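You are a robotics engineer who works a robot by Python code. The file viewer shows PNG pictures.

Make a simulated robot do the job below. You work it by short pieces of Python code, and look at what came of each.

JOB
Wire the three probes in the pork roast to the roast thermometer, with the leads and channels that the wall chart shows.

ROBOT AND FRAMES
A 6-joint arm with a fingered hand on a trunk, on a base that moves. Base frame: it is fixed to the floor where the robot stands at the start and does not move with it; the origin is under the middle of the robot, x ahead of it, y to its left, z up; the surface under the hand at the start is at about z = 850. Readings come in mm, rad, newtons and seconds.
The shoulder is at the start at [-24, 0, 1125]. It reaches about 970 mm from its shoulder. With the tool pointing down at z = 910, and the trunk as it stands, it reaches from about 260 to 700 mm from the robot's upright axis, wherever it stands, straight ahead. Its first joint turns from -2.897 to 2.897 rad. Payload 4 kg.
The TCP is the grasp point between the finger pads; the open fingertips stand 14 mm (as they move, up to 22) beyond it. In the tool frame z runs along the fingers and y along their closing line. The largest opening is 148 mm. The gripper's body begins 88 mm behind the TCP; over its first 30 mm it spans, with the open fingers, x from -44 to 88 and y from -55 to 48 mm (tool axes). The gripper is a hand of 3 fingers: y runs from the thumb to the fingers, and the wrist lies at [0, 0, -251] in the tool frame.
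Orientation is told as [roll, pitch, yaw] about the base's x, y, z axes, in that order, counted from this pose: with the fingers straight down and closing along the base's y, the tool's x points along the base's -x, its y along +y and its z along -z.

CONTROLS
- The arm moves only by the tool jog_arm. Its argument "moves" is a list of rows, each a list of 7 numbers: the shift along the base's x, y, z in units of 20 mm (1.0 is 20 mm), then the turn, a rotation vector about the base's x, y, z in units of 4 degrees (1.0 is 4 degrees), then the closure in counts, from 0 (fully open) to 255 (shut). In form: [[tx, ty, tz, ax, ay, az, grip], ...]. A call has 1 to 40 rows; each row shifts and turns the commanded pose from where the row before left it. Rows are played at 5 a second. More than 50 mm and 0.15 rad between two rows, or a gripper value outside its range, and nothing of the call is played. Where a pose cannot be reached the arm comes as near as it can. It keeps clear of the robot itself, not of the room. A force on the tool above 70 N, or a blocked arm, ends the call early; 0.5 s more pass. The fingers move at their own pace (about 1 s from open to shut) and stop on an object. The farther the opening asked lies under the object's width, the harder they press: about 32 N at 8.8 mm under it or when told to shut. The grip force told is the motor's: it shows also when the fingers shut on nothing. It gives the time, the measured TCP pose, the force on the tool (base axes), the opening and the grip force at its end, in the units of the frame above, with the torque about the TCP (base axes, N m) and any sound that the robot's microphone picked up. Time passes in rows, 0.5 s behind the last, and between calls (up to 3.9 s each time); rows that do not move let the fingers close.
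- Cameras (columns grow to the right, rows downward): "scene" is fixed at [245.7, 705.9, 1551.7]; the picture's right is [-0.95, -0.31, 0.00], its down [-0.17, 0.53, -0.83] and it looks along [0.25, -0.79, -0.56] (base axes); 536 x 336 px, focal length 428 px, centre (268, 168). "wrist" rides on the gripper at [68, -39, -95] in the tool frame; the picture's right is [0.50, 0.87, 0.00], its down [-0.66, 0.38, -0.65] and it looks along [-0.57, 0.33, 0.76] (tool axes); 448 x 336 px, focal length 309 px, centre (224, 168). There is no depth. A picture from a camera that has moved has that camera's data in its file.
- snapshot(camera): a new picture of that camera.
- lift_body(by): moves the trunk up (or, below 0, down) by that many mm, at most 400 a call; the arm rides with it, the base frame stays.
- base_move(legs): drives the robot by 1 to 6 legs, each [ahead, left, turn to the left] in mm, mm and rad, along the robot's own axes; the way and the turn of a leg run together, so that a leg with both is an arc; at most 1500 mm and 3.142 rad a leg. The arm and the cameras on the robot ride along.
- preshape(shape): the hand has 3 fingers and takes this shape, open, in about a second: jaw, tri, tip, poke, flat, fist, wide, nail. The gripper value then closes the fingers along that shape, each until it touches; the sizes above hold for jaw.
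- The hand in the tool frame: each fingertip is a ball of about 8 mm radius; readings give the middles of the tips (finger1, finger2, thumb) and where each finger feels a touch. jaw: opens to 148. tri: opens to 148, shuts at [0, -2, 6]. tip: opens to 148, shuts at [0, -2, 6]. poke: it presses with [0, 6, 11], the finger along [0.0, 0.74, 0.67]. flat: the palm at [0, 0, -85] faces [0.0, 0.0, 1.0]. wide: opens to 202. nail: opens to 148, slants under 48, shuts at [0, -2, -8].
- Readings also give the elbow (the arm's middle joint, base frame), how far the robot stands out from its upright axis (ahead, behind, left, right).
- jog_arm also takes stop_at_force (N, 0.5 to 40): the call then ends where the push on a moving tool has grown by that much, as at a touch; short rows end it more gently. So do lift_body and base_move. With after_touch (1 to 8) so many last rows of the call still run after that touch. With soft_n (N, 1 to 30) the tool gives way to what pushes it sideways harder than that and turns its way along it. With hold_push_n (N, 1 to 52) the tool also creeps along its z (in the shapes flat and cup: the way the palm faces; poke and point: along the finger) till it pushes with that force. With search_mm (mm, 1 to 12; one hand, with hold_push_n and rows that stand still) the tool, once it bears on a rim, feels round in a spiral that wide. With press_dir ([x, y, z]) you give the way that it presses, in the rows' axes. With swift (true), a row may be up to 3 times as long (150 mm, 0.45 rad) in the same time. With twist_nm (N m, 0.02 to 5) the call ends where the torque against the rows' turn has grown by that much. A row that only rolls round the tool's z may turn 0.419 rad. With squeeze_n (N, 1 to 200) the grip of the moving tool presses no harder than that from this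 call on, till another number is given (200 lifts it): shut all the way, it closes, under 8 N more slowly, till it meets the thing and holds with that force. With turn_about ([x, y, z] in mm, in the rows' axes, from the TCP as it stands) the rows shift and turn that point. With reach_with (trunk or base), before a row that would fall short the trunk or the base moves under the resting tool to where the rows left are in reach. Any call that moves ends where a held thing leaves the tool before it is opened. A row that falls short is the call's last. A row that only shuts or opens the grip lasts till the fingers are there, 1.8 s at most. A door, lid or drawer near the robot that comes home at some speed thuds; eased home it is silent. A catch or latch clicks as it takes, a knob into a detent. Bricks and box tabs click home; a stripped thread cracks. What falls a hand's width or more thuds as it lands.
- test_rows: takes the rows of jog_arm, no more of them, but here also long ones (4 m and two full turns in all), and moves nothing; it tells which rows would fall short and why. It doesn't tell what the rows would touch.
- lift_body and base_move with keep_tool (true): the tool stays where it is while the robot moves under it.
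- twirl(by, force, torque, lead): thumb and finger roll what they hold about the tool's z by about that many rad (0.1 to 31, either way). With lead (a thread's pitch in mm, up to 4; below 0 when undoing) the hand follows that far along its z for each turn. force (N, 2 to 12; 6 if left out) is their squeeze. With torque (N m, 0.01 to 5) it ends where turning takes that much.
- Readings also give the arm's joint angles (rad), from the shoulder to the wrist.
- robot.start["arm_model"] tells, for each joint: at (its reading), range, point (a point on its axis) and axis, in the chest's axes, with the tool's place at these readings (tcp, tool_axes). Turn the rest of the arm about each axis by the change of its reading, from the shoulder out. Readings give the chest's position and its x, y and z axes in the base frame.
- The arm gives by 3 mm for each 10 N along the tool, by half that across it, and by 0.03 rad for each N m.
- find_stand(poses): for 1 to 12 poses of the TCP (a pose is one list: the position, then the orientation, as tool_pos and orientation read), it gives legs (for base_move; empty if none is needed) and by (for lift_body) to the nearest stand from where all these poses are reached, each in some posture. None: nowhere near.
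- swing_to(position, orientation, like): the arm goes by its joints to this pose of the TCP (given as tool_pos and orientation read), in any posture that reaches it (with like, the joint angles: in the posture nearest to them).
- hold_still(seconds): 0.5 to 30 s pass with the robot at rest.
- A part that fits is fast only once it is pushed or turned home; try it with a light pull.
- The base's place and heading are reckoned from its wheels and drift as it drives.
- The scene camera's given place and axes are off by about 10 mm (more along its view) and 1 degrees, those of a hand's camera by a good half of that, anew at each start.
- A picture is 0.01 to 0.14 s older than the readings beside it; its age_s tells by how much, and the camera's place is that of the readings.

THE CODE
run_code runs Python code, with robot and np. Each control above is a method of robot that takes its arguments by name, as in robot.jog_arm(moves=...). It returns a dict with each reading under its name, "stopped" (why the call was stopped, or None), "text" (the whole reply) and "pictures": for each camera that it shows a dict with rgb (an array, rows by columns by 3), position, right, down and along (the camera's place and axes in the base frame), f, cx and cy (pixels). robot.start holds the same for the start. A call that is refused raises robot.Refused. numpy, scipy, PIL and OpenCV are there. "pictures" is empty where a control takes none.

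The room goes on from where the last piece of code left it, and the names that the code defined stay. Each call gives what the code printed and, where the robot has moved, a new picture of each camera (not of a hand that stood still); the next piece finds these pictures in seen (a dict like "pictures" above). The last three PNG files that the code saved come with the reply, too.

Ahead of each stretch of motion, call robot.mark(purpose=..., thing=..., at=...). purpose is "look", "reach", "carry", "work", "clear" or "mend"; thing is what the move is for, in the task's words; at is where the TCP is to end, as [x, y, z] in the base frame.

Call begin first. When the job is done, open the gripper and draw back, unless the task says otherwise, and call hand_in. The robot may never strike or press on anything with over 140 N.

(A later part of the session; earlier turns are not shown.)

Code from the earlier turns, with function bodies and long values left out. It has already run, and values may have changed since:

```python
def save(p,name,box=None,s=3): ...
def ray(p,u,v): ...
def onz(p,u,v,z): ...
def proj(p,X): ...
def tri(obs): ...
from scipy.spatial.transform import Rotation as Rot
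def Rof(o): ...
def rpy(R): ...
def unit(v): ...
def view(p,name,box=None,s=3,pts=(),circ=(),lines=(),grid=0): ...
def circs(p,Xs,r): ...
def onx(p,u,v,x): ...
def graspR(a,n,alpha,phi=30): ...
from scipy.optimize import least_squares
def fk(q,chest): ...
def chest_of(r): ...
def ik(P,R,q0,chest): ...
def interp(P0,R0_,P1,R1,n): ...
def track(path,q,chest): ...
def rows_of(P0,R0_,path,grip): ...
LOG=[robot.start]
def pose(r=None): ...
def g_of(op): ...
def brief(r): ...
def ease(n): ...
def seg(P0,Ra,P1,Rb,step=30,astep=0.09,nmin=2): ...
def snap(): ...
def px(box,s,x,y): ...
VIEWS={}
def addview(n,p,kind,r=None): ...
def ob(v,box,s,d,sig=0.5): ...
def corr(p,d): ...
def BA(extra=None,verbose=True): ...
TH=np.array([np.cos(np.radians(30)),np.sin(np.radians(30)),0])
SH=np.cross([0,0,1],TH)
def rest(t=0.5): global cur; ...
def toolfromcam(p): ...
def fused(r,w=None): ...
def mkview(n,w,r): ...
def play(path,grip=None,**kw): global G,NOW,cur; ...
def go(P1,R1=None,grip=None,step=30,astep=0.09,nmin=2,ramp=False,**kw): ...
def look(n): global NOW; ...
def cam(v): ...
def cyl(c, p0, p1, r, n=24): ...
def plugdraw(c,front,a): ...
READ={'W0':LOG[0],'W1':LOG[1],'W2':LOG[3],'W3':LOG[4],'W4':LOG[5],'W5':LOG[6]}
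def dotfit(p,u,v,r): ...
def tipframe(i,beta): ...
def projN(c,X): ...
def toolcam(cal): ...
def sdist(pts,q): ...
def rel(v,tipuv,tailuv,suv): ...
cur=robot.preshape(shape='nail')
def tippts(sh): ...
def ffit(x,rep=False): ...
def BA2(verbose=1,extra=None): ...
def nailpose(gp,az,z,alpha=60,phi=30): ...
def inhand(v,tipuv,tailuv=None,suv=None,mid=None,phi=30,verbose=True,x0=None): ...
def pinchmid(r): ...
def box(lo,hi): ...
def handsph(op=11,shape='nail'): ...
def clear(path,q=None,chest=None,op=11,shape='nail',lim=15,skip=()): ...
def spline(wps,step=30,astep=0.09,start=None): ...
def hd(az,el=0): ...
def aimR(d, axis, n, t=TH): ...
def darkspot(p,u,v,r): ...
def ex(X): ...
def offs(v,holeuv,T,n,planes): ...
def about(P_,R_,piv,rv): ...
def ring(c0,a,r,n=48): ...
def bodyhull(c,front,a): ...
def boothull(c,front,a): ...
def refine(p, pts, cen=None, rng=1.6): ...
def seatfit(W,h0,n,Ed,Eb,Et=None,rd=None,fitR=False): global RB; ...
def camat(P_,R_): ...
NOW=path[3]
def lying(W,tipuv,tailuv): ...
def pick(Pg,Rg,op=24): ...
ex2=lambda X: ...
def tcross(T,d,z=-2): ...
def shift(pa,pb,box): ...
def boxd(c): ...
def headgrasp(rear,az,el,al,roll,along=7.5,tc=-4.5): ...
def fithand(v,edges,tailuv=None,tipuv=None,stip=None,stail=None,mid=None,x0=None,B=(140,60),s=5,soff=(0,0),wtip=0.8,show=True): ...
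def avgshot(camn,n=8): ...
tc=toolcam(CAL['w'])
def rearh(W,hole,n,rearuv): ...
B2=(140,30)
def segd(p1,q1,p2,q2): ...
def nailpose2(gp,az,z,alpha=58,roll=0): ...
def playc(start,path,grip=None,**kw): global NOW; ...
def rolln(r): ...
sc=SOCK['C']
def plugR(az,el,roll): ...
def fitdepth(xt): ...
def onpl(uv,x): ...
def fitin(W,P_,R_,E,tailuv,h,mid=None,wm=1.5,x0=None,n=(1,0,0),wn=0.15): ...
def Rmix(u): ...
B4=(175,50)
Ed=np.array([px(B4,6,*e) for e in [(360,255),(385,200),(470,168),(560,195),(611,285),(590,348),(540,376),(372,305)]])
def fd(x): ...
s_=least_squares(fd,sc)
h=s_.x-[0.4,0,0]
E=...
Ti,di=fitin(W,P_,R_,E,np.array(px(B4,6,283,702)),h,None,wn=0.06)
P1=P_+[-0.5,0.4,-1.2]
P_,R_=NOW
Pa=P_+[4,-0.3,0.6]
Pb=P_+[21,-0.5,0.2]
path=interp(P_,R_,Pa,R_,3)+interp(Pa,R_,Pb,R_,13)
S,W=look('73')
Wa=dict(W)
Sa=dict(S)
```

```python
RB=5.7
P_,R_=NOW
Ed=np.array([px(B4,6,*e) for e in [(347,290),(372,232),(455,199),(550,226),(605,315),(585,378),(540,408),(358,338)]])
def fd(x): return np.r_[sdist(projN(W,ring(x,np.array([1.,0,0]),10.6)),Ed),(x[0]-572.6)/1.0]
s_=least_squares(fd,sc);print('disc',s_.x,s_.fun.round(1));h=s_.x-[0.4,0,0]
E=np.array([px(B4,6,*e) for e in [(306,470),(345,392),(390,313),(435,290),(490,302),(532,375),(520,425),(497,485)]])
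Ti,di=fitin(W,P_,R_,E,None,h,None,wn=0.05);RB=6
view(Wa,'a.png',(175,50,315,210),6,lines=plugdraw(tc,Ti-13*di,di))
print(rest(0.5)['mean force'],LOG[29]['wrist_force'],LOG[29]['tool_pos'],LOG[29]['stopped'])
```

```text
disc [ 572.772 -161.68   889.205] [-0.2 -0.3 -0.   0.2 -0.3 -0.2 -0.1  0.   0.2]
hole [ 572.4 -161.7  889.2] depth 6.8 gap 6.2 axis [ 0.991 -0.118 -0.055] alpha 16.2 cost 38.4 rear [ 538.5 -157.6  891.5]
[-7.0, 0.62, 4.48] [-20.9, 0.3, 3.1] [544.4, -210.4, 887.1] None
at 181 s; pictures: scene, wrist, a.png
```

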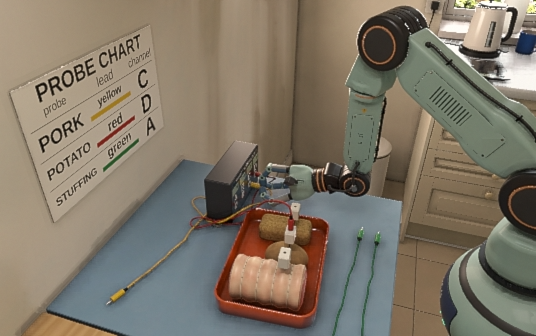

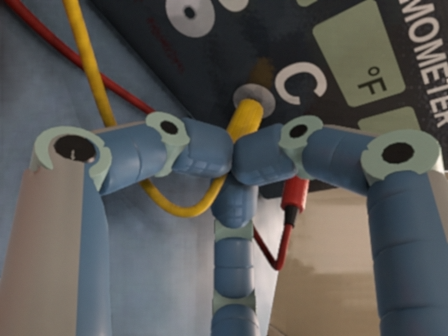

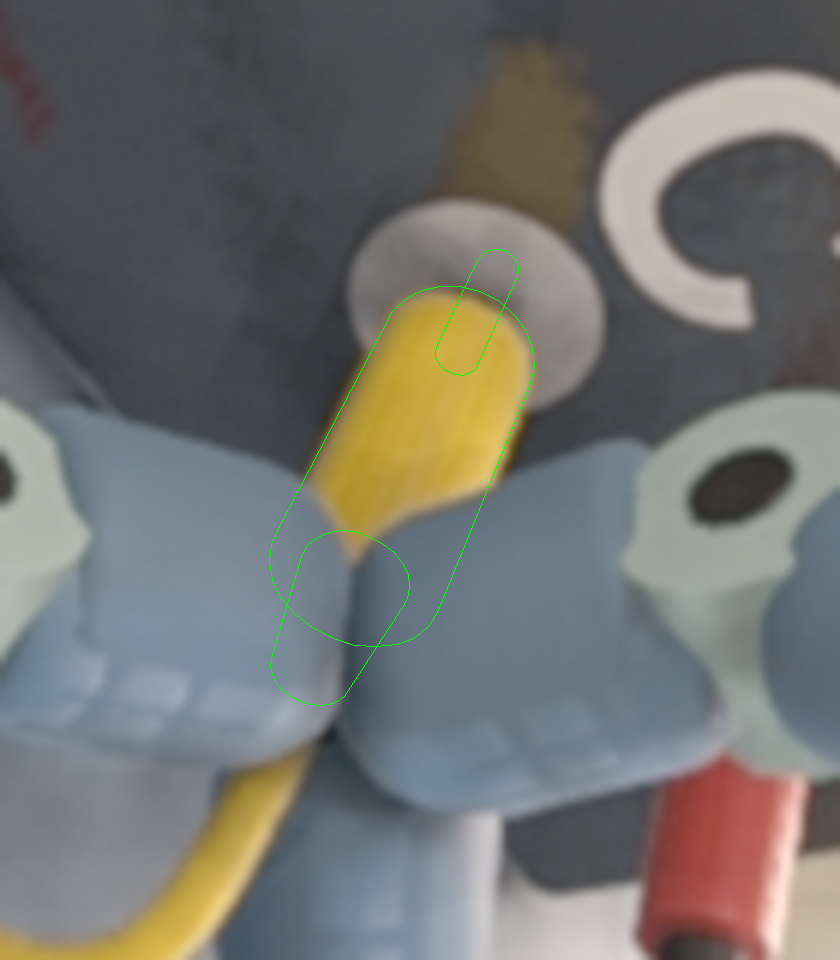

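```python
P_,R_=NOW
Pa=P_+[0.5,-0.6,2.3];Pb=Pa+[15,0,0]
path=[(Pa,R_)]+interp(Pa,R_,Pb,R_,12)
robot.mark(purpose='work',thing='yellow lead plug into channel C',at=[float(v) for v in P_+[6,-0.5,1.5]])
play(path,255,stop_at_force=23,squeeze_n=24)
S,W=look('74');READ['W74']=cur
Wa=dict(W);Wa['rgb']=np.clip(255*(avgshot('wrist',4)/255)**0.6,0,255).astype(np.uint8)
view(Wa,'a.png',(175,50,315,210),6,pts=[proj(W,h)],lines=[[proj(W,h),proj(W,h-[45,0,0])]])
Sa=dict(S);Sa['rgb']=np.clip(255*(avgshot('scene',8)/255)**0.7,0,255).astype(np.uint8)
view(Sa,'b.png',(238,168,288,205),20,pts=[proj(S,sc),proj(S,sc-[45,0,0])],grid=5)
```

```text
t: 183.8
tool_pos: [543.3, -163.2, 889.8]
orientation: [0.876, 1.032, -2.167]
wrist_force: [-25.3, 2.5, 0.5]
torque: [0.01, 0.11, 0.06]
gripper_width: 4.0
grip_force: 23.2
fingertips: [[6.4, 2.8, -11.6], [-8.8, 3.5, -8.7], [0.7, -10.2, -8.0]]
touch: [[1.1, -0.3, -3.6], [-4.8, 0.0, -4.1], [-2.3, -5.0, -1.9]]
joint angles: [0.45, 0.82, 0.0, 2.168, 2.646, 1.229, -1.929]
joints allow a turn about the tool's z of: [4.887, -1.047]
trunk travel left (down, up): [-275.0, 42.0]
chest position: [-57.3, 0.3, 1128.8]
heard: snap
log 85 fused [ 543.3 -163.2  889.6] aim [ 553.9 -163.1  891.2]
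pose [ 543.2 -163.7  889.8]
at 184 s; pictures: scene, wrist, a.png, b.png
```

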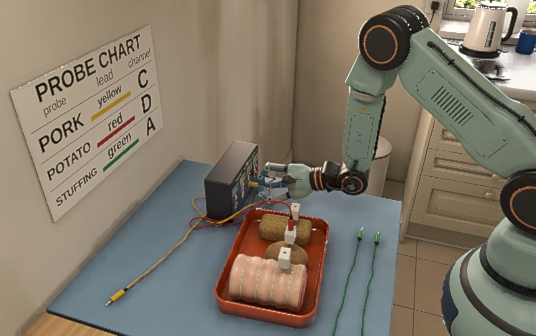

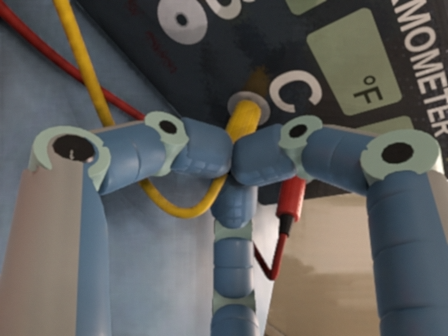

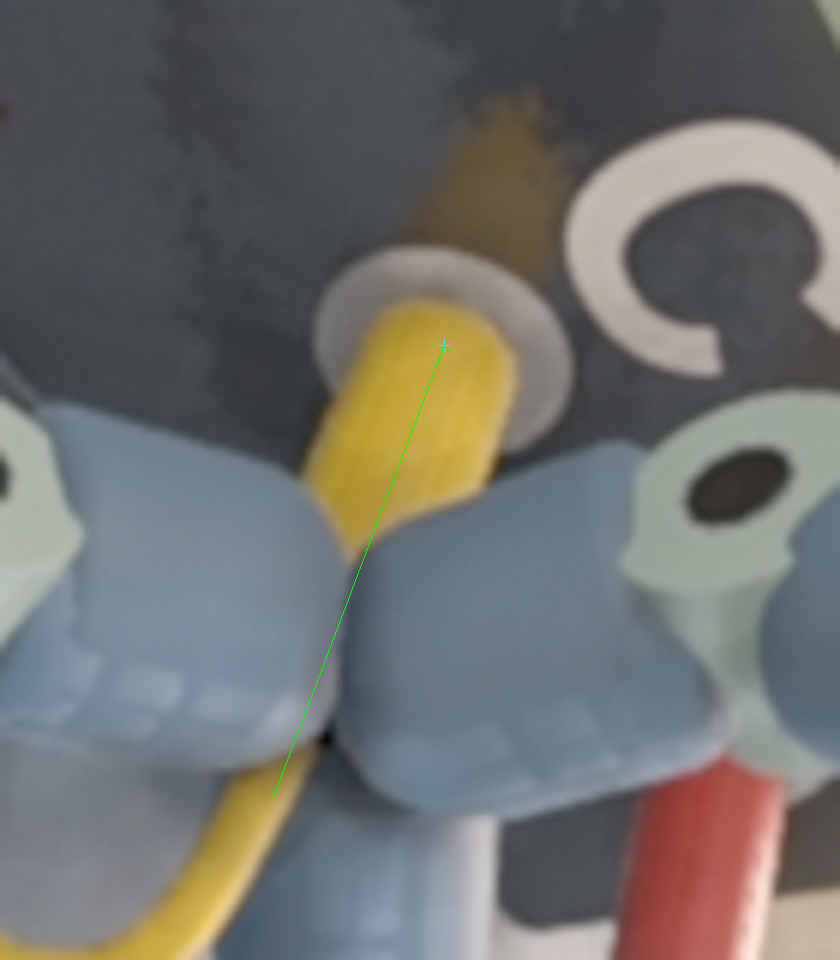

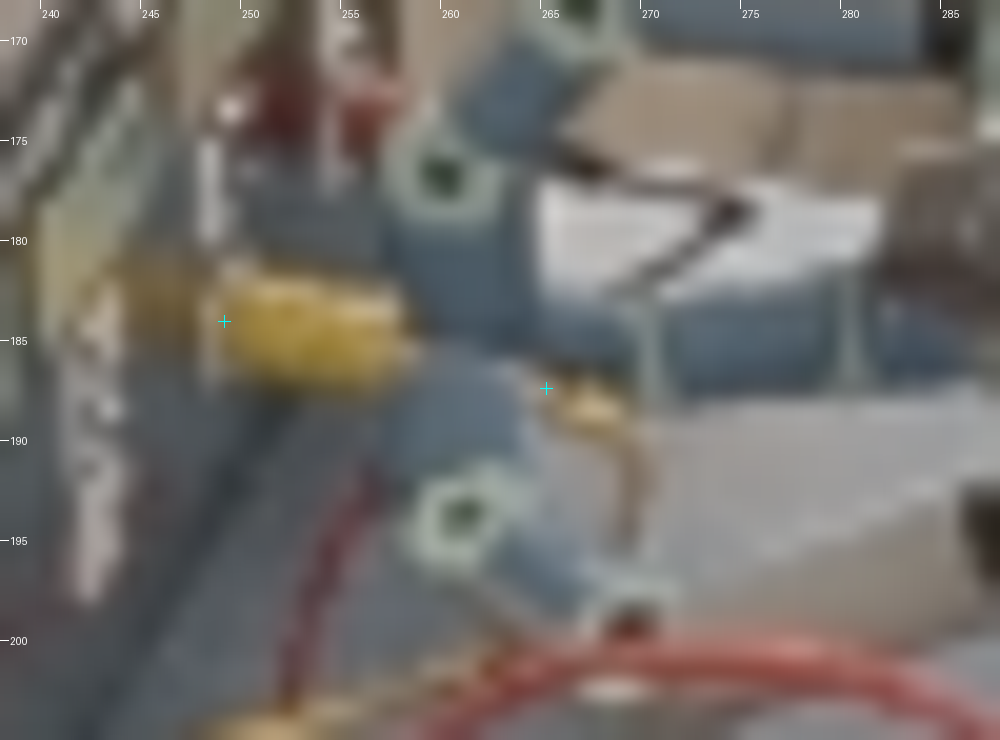

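```python
P_,R_=NOW
path=[(P_+[-x,0.2*x/19,-1.0*x/19],R_) for x in (5,10,14,16.5,18,19.2,19.2,19.2)]
robot.mark(purpose='work',thing='yellow lead plug in channel C (light pull)',at=[float(v) for v in P_+[-4,0,0]])
play(path,255,squeeze_n=20)
S,W=look('75');READ['W75']=cur
Wa=dict(W);Wa['rgb']=np.clip(255*(avgshot('wrist',4)/255)**0.6,0,255).astype(np.uint8)
view(Wa,'a.png',(175,50,315,210),6,pts=[proj(W,h)])
Sa=dict(S);Sa['rgb']=np.clip(avgshot('scene',8)*1.2,0,255).astype(np.uint8)
view(Sa,'b.png',(95,270,150,315),18,grid=5);view(Sa,'c.png',(130,150,310,270),6,grid=10)
```

```text
t: 185.6
tool_pos: [540.5, -163.4, 890.0]
orientation: [0.899, 1.037, -2.149]
wrist_force: [9.7, 0.4, 3.6]
mean force: [8.73, 1.7, 4.31]
torque: [-0.01, -0.04, -0.01]
gripper_width: 1.3
grip_force: 20.1
fingertips: [[5.1, 2.7, -10.0], [-8.0, 5.3, -7.4], [-0.1, -8.8, -6.6]]
touch: [[0.3, 0.1, -4.0], [-5.0, 2.0, -3.5], [-2.1, -5.0, -1.8]]
joint angles: [0.456, 0.826, 0.0, 2.183, 2.646, 1.264, -1.943]
joints allow a turn about the tool's z of: [4.887, -1.047]
trunk travel left (down, up): [-275.0, 42.0]
chest position: [-52.8, 0.2, 1129.0]
log 86 fused [ 541.2 -163.3  889.4] aim [ 524.  -163.5  888.7]
pose [ 540.8 -163.6  889.1]
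at 186 s; pictures: scene, wrist, a.png, b.png, c.png
```

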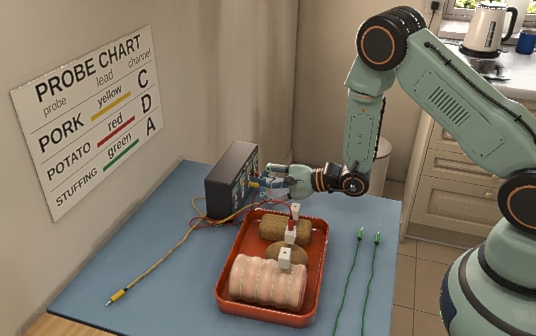

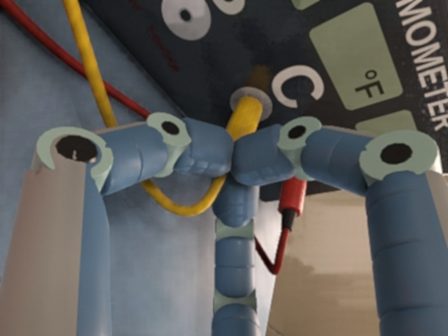

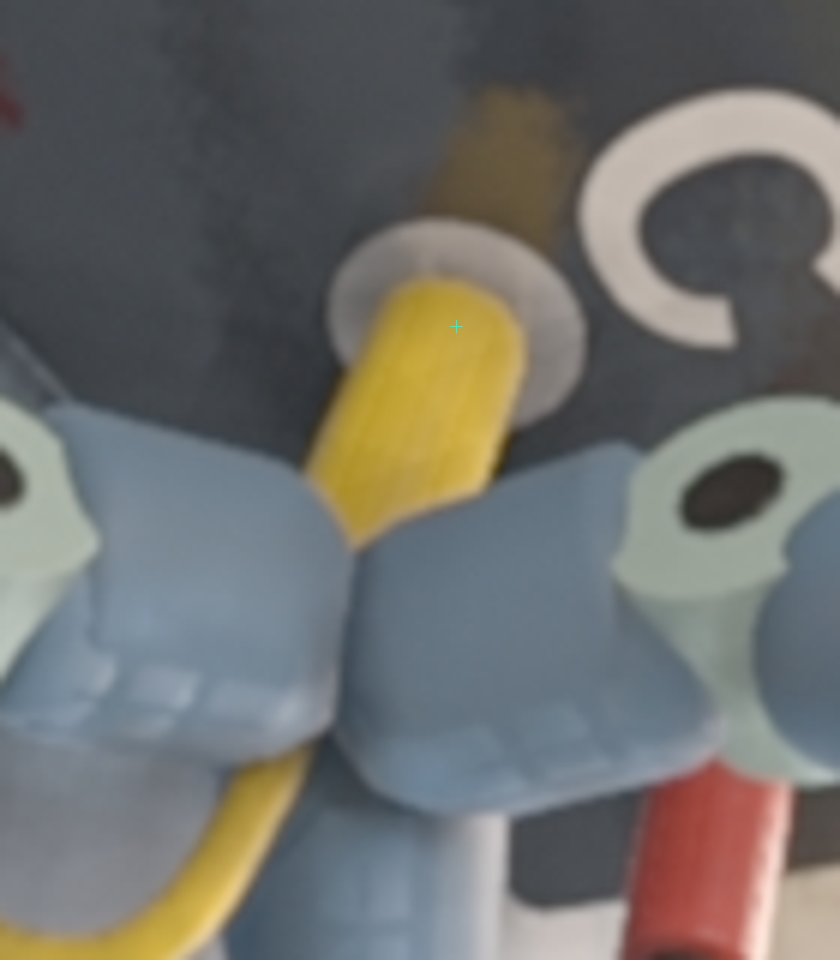

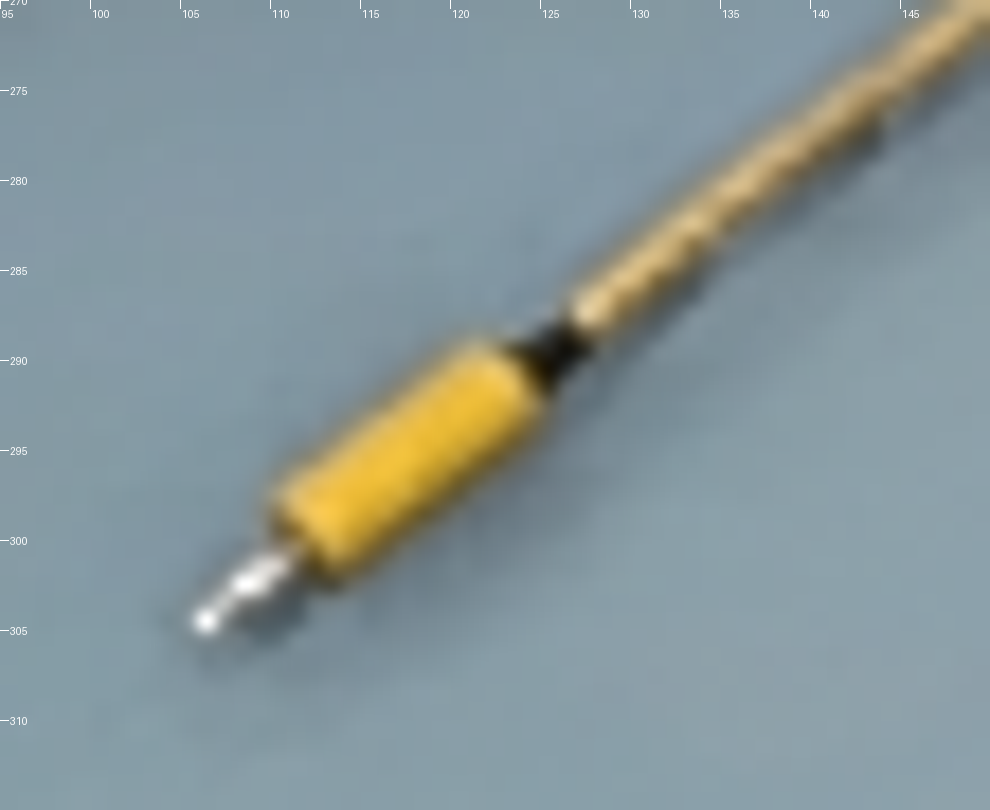

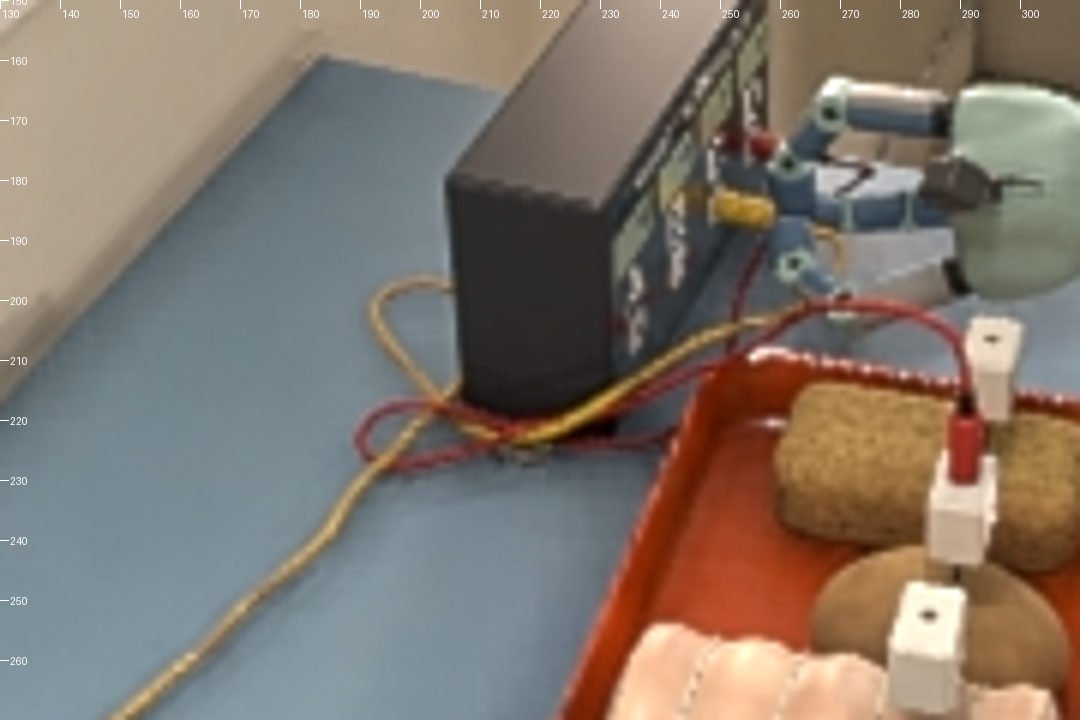

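```python
t1,a1,az1=lying(S,(105.6,305.2),(127.2,288.5))
Pg,Rg=nailpose2(t1+a1*20.3,az1,856.5,60,0)
P_,R_=NOW
CMD=(np.array([537.6,-163.2,888.2]),R_)
def mixR(Ra,Rb,u): return Rot.from_rotvec(Rot.from_matrix(Rb@Ra.T).as_rotvec()*u).as_matrix()@Ra
Ph=Pg+[0,0,26]
Rw1=graspR([1,0,0],rolln(-10),27)
Rw2=graspR(hd(22),[0,-0.25,1],42)
Rw3=graspR(hd(50),[0,-0.1,1],55)
wps=[(np.array([526,-163,935.]),Rw1),(np.array([520,-105,1005.]),Rw2),(np.array([590,60,1020.]),Rw3),(Ph+[-14,-22,45],Rg),(Ph,Rg)]
path=spline(wps,step=34,astep=0.1,start=CMD);print(len(path),Pg)
Q=clear(path+[(Pg-[0,0,4],Rg)],op=28,lim=22)
print(robot.test_rows(moves=rows_of(*CMD,path+[(Pg-[0,0,4],Rg)],200))['text'][:400])
```

```text
tail [696.2 225.4 855.5] az 72.1 len 52.2
26 [705.016 252.742 856.5  ]
clearance {'tray': (19.7, 'f2k2', 0), 'table': (-6.0, 'f2k1', 26), 'plugD': (12.2, 'f1k1', 0)}
ik err 0.0 max dq [0.08 0.08 0.   0.11 0.18 0.09 0.14] q end [-0.19  1.19  0.    0.68  0.54  0.95 -0.3 ] min|q6| 0.75 q5 0.53 2.61
every row is in reach
fingertips at the last pose, as now bent (base frame): [[705.0, 253.0, 865.0], [710.0, 243.0, 858.0], [694.0, 248.0, 857.0]]
at 186 s; pictures: scene, wrist
```

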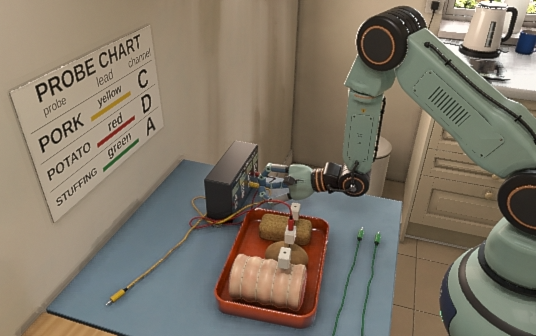

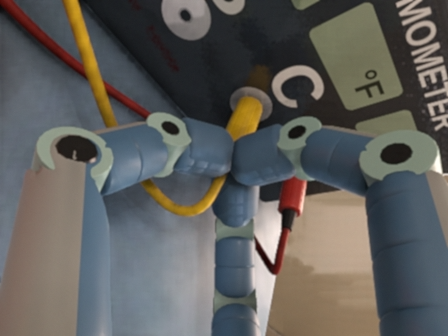

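```python
robot.mark(purpose='reach',thing='second yellow lead plug',at=[float(v) for v in Ph])
full=[(CMD[0]+[1.5,0,0.5],CMD[1])]+path
g=[g_of(28)]*14+[g_of(23)]*(len(full)-14)
playc(CMD,full,g);CMD=full[-1]
S,W=look('76');READ['W76']=cur
view(W,'a.png',(140,30,340,200),5,lines=plugdraw(W,t1+a1*37.8,a1));view(S,'b.png',(60,130,420,336),3)
Sa=dict(S);Sa['rgb']=np.clip(255*(avgshot('scene',8)/255)**0.7,0,255).astype(np.uint8)
view(Sa,'c.png',(228,160,288,215),16,pts=[proj(S,sc),proj(S,sc-[28,0,0])],grid=5)
```

```text
t: 191.4
tool_pos: [704.3, 253.9, 883.8]
orientation: [0.276, 0.45, -1.292]
wrist_force: [-0.7, 0.4, -1.4]
torque: [-0.01, 0.01, -0.01]
gripper_width: 22.7
grip_force: 0.0
fingertips: [[17.3, 9.1, -7.7], [-16.0, 9.9, -7.5], [-0.7, -20.1, -8.0]]
joint angles: [-0.192, 1.157, 0.0, 0.663, 0.52, 0.997, -0.274]
joints allow a turn about the tool's z of: [3.142, -2.618]
trunk travel left (down, up): [-275.0, 42.0]
chest position: [-53.8, -0.7, 1130.0]
log 87 fused [704.7 253.3 883.9] aim [705.  252.7 882.5]
pose [704.8 253.4 883.3]
at 191 s; pictures: scene, wrist, a.png, b.png, c.png
```

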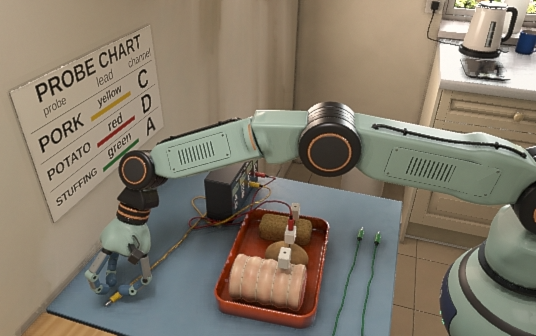

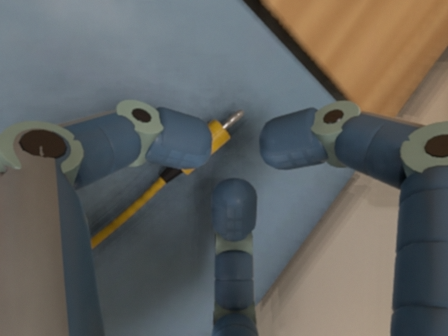

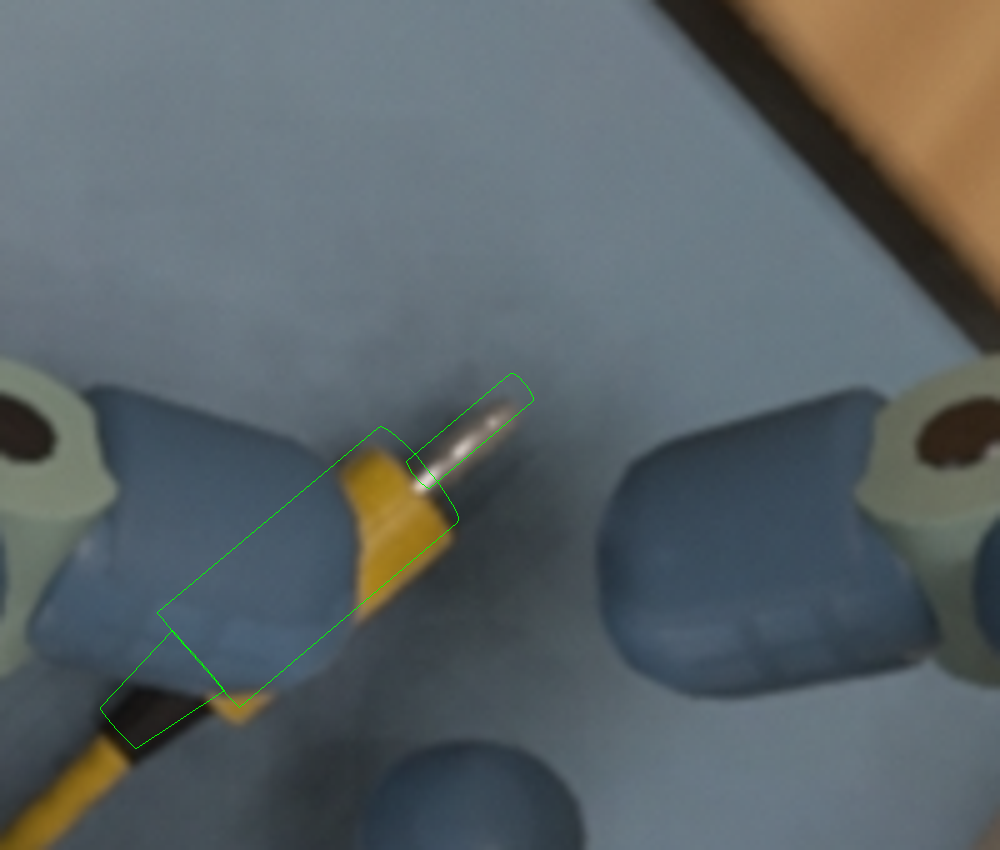

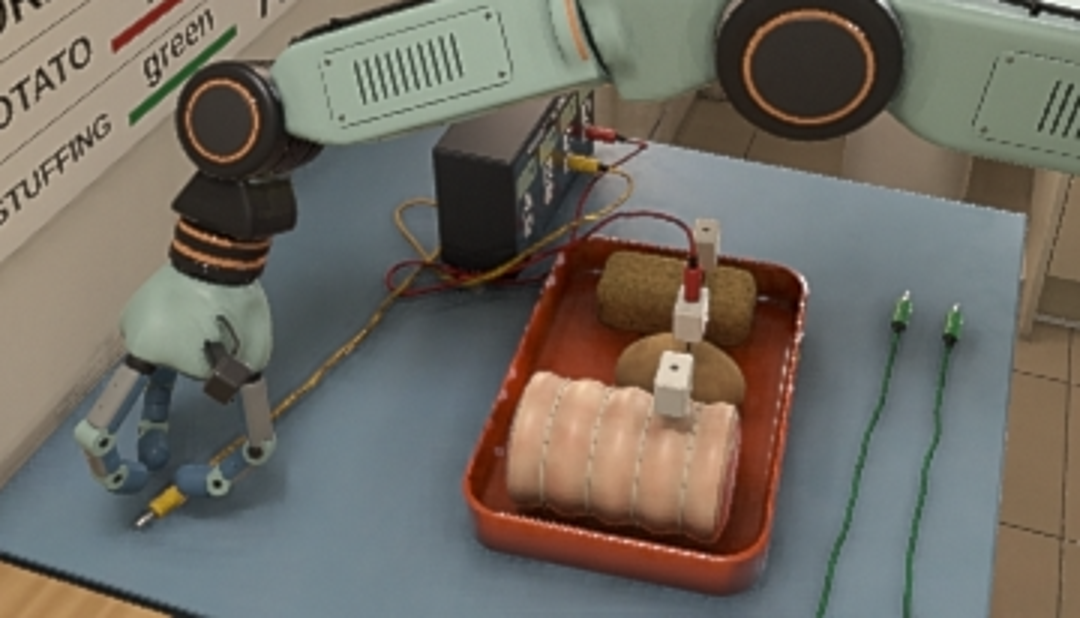

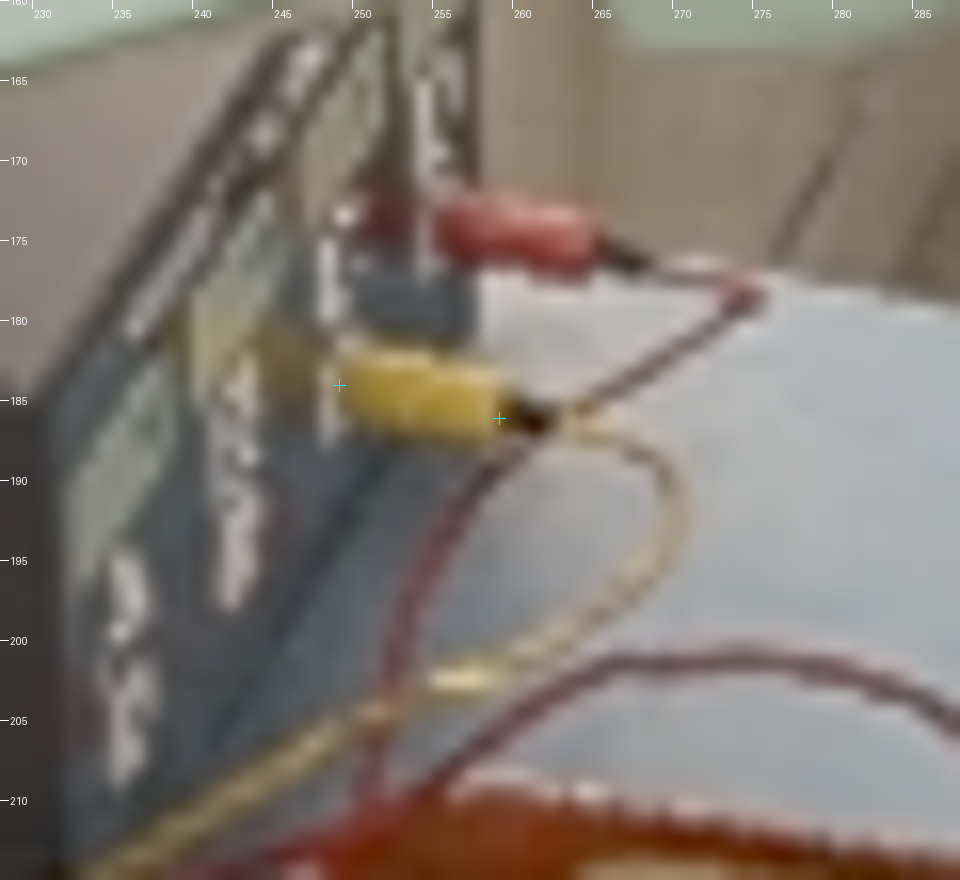

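```python
t1w,a1w,az1w=lying(W,px(B2,5,523,404),px(B2,5,114,749))
Pg,Rg=nailpose2(t1w+a1w*20.0,az1w,856.5,60,0)
P_,R_=NOW;print(Pg,P_)
path=interp(P_,R_,np.r_[Pg[:2],864],Rg,4)+[(np.r_[Pg[:2],z],Rg) for z in (860.5,858,856.3,855.0)]
robot.mark(purpose='reach',thing='second yellow lead plug',at=[float(v) for v in Pg])
play(path,g_of(23))
CMD=path[-1]
S,W=look('77');READ['W77']=cur
P_,R_=NOW
F=[P_+R_@np.array(fp) for fp in cur['fingertips']];print(np.round(F,1))
m=(F[1]+F[2])/2-t1w;print('along from rear',m@a1w-9.8,'side',np.cross(a1w,m)[2])
view(W,'a.png',(140,60,340,230),5,lines=plugdraw(W,t1w+a1w*37.8,a1w))
```

```text
tail [697.3 224.  855.5] az 72.1 len 52.4
[706.027 251.006 856.5  ] [704.827 253.387 883.265]
t: 193.2
tool_pos: [705.3, 250.2, 857.0]
orientation: [0.286, 0.447, -1.296]
wrist_force: [-0.3, -0.5, 4.6]
torque: [-0.07, 0.08, 0.0]
gripper_width: 22.8
grip_force: 0.1
fingertips: [[17.3, 9.1, -7.7], [-16.0, 9.9, -7.5], [-0.2, -18.6, -8.8]]
touch: [-, [-21.2, 7.1, -0.7], [-4.9, -23.3, -1.0]]
joint angles: [-0.187, 1.196, 0.0, 0.665, 0.539, 0.953, -0.302]
joints allow a turn about the tool's z of: [3.316, -2.618]
trunk travel left (down, up): [-275.0, 42.0]
chest position: [-54.3, -0.8, 1130.1]
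log 88 fused [705.8 250.  857. ] aim [706. 251. 855.]
pose [706.3 249.8 856.3]
[[709.6 262.5 872.7]
 [718.5 233.8 858.4]
 [687.2 242.8 859.1]]
along from rear 5.56617878470316 side -0.9052535327642737
at 193 s; pictures: scene, wrist, a.png
```

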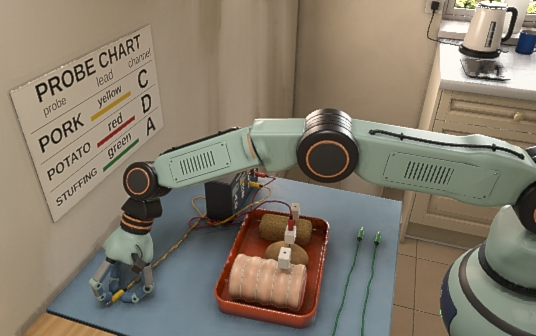

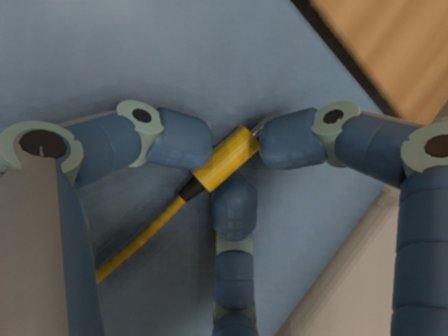

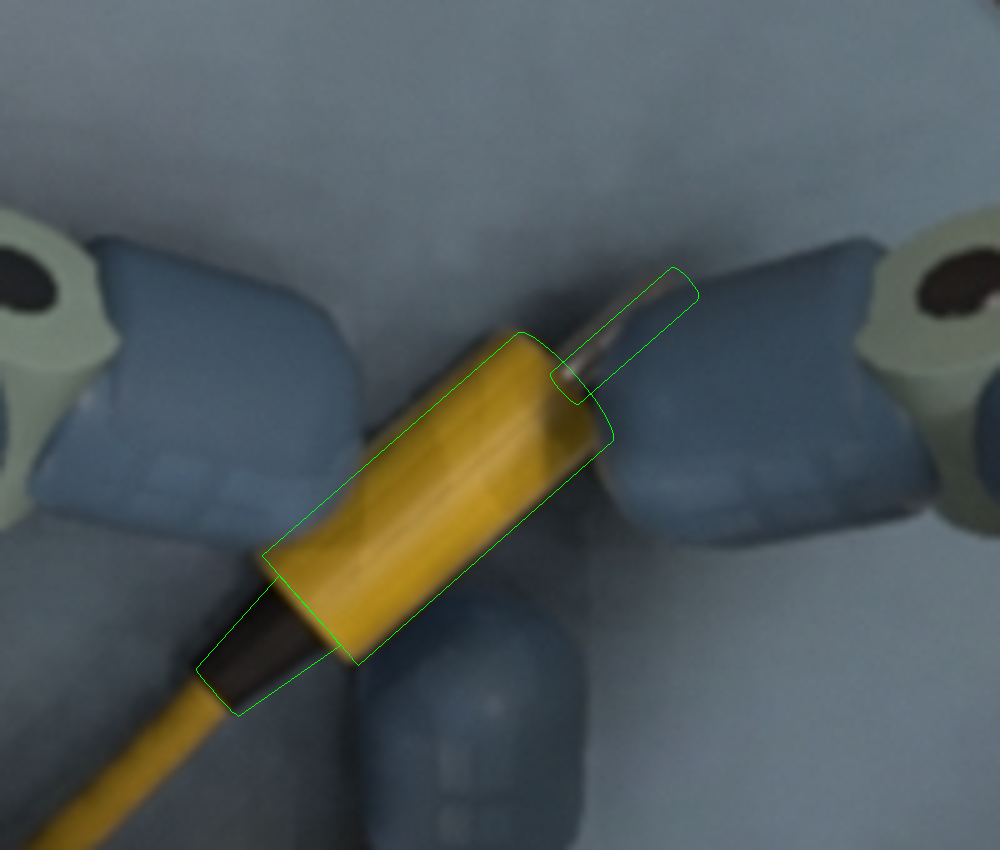

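```python
Pc,Rg=CMD
sh=a1w*0.9+np.cross([0,0,1],a1w)*0.6
path=[(np.r_[(Pc+sh*u)[:2],z],Rg) for u,z in ((0.5,854.6),(1,854.0),(1,853.2),(1,852.6),(1,852.6),(1,852.6))]
robot.mark(purpose='reach',thing='second yellow lead plug',at=[float(v) for v in Pg])
playc(CMD,path,[g_of(19),g_of(15.5),255,255,255,255],squeeze_n=7)
CMD=path[-1]
F=np.array([NOW[0]+NOW[1]@np.array(fp) for fp in cur['fingertips']]);print(F.round(1))
tz=[t[2] for t in cur['touch'][1:] if t is not None] if cur.get('touch') else []
if len(tz)==2 and F[1:,2].mean()<860.6:
    Pc,Rg=CMD;P1=Pc+[-6,-5,26]
    robot.mark(purpose='carry',thing='second yellow lead plug',at=[float(v) for v in P1])
    playc(CMD,[(Pc+[0,0,4],Rg),(Pc+[0,0,9],Rg),(Pc+[-2,-2,17],Rg),(P1,Rg)],255,squeeze_n=8)
    CMD=(P1,Rg)
    playc(CMD,[CMD]*2,255,squeeze_n=15)
S,W=look('78');READ['W78']=cur
view(W,'a.png',(140,60,340,230),5);view(S,'b.png',(90,255,170,315),12)
```

```text
t: 195.0
tool_pos: [705.7, 252.2, 855.4]
orientation: [0.288, 0.451, -1.298]
wrist_force: [-1.2, 0.2, 7.7]
mean force: [-0.68, 0.04, 6.64]
torque: [-0.01, 0.05, 0.02]
gripper_width: 13.5
grip_force: 7.2
fingertips: [[9.0, 5.1, -12.0], [-11.2, 6.9, -9.4], [-0.4, -14.9, -8.7]]
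touch: [[5.3, -0.7, -5.2], [-7.9, 1.6, -3.1], [-4.4, -10.4, -3.3]]
joint angles: [-0.187, 1.194, 0.0, 0.674, 0.541, 0.948, -0.304]
joints allow a turn about the tool's z of: [3.316, -2.618]
trunk travel left (down, up): [-275.0, 42.0]
chest position: [-54.2, -0.4, 1129.2]
log 89 fused [705.5 251.2 855. ] aim [705.7 252.  852.6]
[[706.3 253.9 870.6]
 [713.3 237.9 860. ]
 [690.  244.6 858.6]]
t: 196.4
tool_pos: [698.5, 246.9, 881.1]
orientation: [0.285, 0.449, -1.294]
wrist_force: [0.4, 0.6, -0.3]
torque: [0.01, 0.0, -0.01]
gripper_width: 13.4
grip_force: 5.9
fingertips: [[9.9, 5.8, -9.7], [-11.2, 6.9, -9.4], [-0.1, -14.1, -8.6]]
touch: [[6.6, 0.6, -2.4], [-9.7, 0.7, -3.8], [-4.3, -10.3, -6.0]]
joint angles: [-0.183, 1.114, 0.0, 0.768, 0.548, 0.937, -0.316]
joints allow a turn about the tool's z of: [3.316, -2.618]
trunk travel left (down, up): [-275.0, 42.0]
chest position: [-53.7, -0.2, 1130.9]
log 90 fused [699.  246.3 880.9] aim [699.7 247.  878.6]
t: 197.1
tool_pos: [698.3, 246.9, 881.1]
orientation: [0.284, 0.449, -1.294]
wrist_force: [0.2, 0.6, 0.5]
mean force: [0.05, -0.19, -0.1]
torque: [-0.02, -0.01, 0.02]
gripper_width: 11.5
grip_force: 10.5
fingertips: [[5.6, 4.2, -13.4], [-11.2, 6.9, -9.4], [-0.3, -13.9, -9.4]]
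touch: [[2.2, -1.4, -5.8], [-9.2, -0.3, -2.5], [-3.9, -10.2, -4.2]]
joint angles: [-0.185, 1.114, 0.0, 0.766, 0.546, 0.939, -0.316]
joints allow a turn about the tool's z of: [3.316, -2.618]
trunk travel left (down, up): [-275.0, 42.0]
chest position: [-53.8, -0.2, 1130.9]
log 91 fused [698.7 246.9 881.3] aim [699.7 247.  878.6]
pose [698.6 246.6 880.8]
at 197 s; pictures: scene, wrist, a.png, b.png
```

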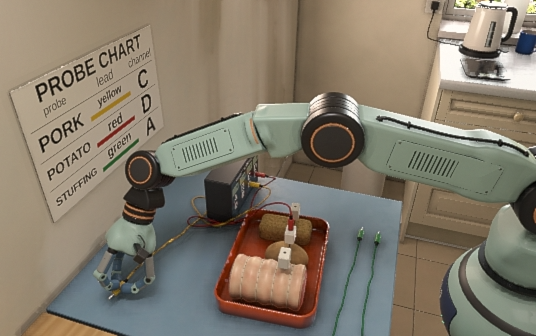

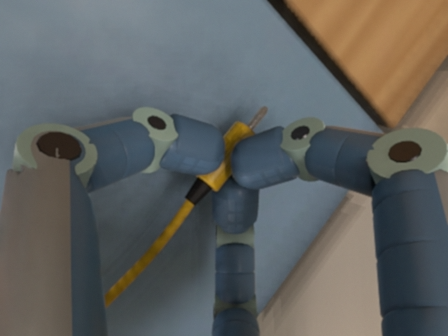

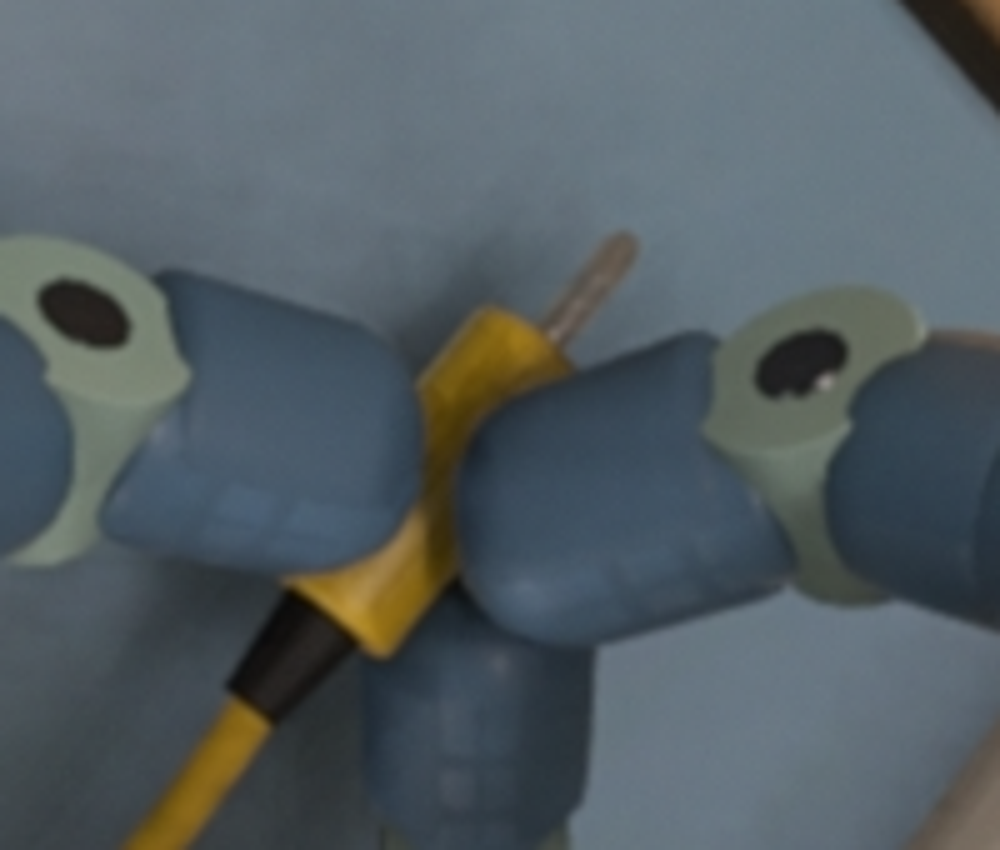

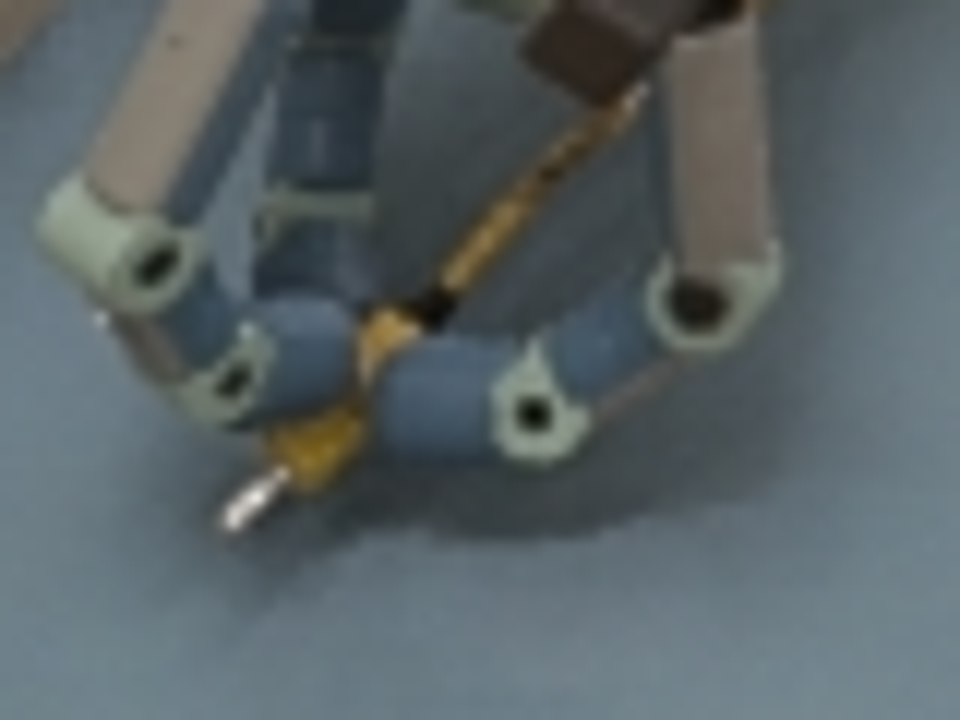

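```python
r=rest(1.5);print(r['fingertips'],r['touch'],r['grip_force'])
S,W=look('79');READ['W79']=cur
def fithand2(v,edges,tailuv,tipuv,stip=None,stail=None,mid=None,B=(140,60),s=5,yaw0=-1.5,syaw=1.5,x0=None,show=True):
    global RB
    RB=5.7
    W=cam('W'+v);S=cam('S'+v);P_,R_=VIEWS['W'+v][2:]
    E=np.array([px(B,s,*e) for e in edges])
    def f(x):
        T=x[:3];d=unit(x[3:6]);r=[[np.linalg.norm(x[3:6])-1],sdist(bodyhull(tc,T-13*d,d),E)/1.0,(proj(tc,T-d*50.3)-px(B,s,*tailuv))/0.8,[(np.degrees(np.arcsin(d@SH))-yaw0)/syaw]]
        if tipuv is not None: r.append((proj(tc,T-0.8*d)-px(B,s,*tipuv))/0.6)
        if stip is not None: r.append((proj(S,P_+R_@(T-d))-stip+x[6:8])/0.4)
        if stail is not None: r.append((proj(S,P_+R_@(T-50.3*d))-stail+x[6:8])/0.4)
        r.append(x[6:8]/0.7)
        if mid is not None:
            e=mid-T;r.append((e-d*(e@d))/0.8)
        return np.concatenate(r)
    sol=least_squares(f,np.r_[12,6,16,0.5,0.3,0.8,0,0] if x0 is None else np.r_[x0,0,0]);T=sol.x[:3];d=unit(sol.x[3:6])
    print('tip',T.round(1),'dir',d,'alpha',np.degrees(np.arctan2(d@TH,d[2])).round(1),'yaw',np.degrees(np.arcsin(d@SH)).round(1),'tcross',tcross(T,d),'soff',sol.x[6:8].round(1),'res',sol.fun.round(1))
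    if mid is not None: print('pinch to front',((T-mid)@d-13).round(1))
    if show: view(W,'a.png',(B[0],B[1],B[0]+200,B[1]+170),s,lines=plugdraw(tc,T-13*d,d))
    RB=6
    return T,d
mid=(pinchmid(LOG[91])+pinchmid(cur))/2
ed=[(283,578),(383,655),(418,385),(487,310),(572,372),(440,595)]
T,d=fithand2('79',ed,(250,706),(630,237),px((90,255),12,225,530),px((90,255),12,447,297),mid)
T_,d_=fithand2('79',ed,(250,706),(630,237),px((90,255),12,225,530),px((90,255),12,447,297),mid,syaw=30,show=False)
Sa=dict(S);Sa['rgb']=np.clip(avgshot('scene',8)*1.2,0,255).astype(np.uint8)
P_,R_=NOW
view(Sa,'b.png',(100,270,140,305),24,pts=[proj(S,P_+R_@T),proj(S,P_+R_@(T-50.3*d))])
```

```text
[[7.1, 4.7, -11.5], [-11.2, 6.9, -9.4], [-0.3, -13.9, -9.4]] [[3.5, -1.1, -4.7], [-8.4, 0.2, -1.2], [-3.1, -10.1, -4.6]] 10.1
pose [698.6 246.6 880.8]
tip [18.   4.7 16.2] dir [0.73  0.298 0.616] alpha 51.8 yaw -6.1 tcross (np.float64(-5.1), np.float64(-1.8)) soff [-0.8  0.9] res [ 0.  -0.2  0.2  0.6 -0.4 -2.3  1.5  0.7 -1.2 -3.1 -0.8  2.   1.  -0.9
 -0.3  0.1 -1.2  1.4 -0.6 -0.1  0.8]
pinch to front 19.5
tip [18.8  4.1 15.1] dir [0.771 0.276 0.574] alpha 54.5 yaw -8.4 tcross (np.float64(-5.6), np.float64(-1.5)) soff [-0.9  1. ] res [ 0.  -0.4  0.1  0.7 -0.5 -1.5  1.4  0.8 -0.5 -0.2 -0.4  0.9  1.5 -1.3
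 -0.8  0.5 -1.2  1.4 -0.2 -0.4  0.4]
pinch to front 19.3
at 199 s; pictures: scene, wrist, a.png, b.png
```

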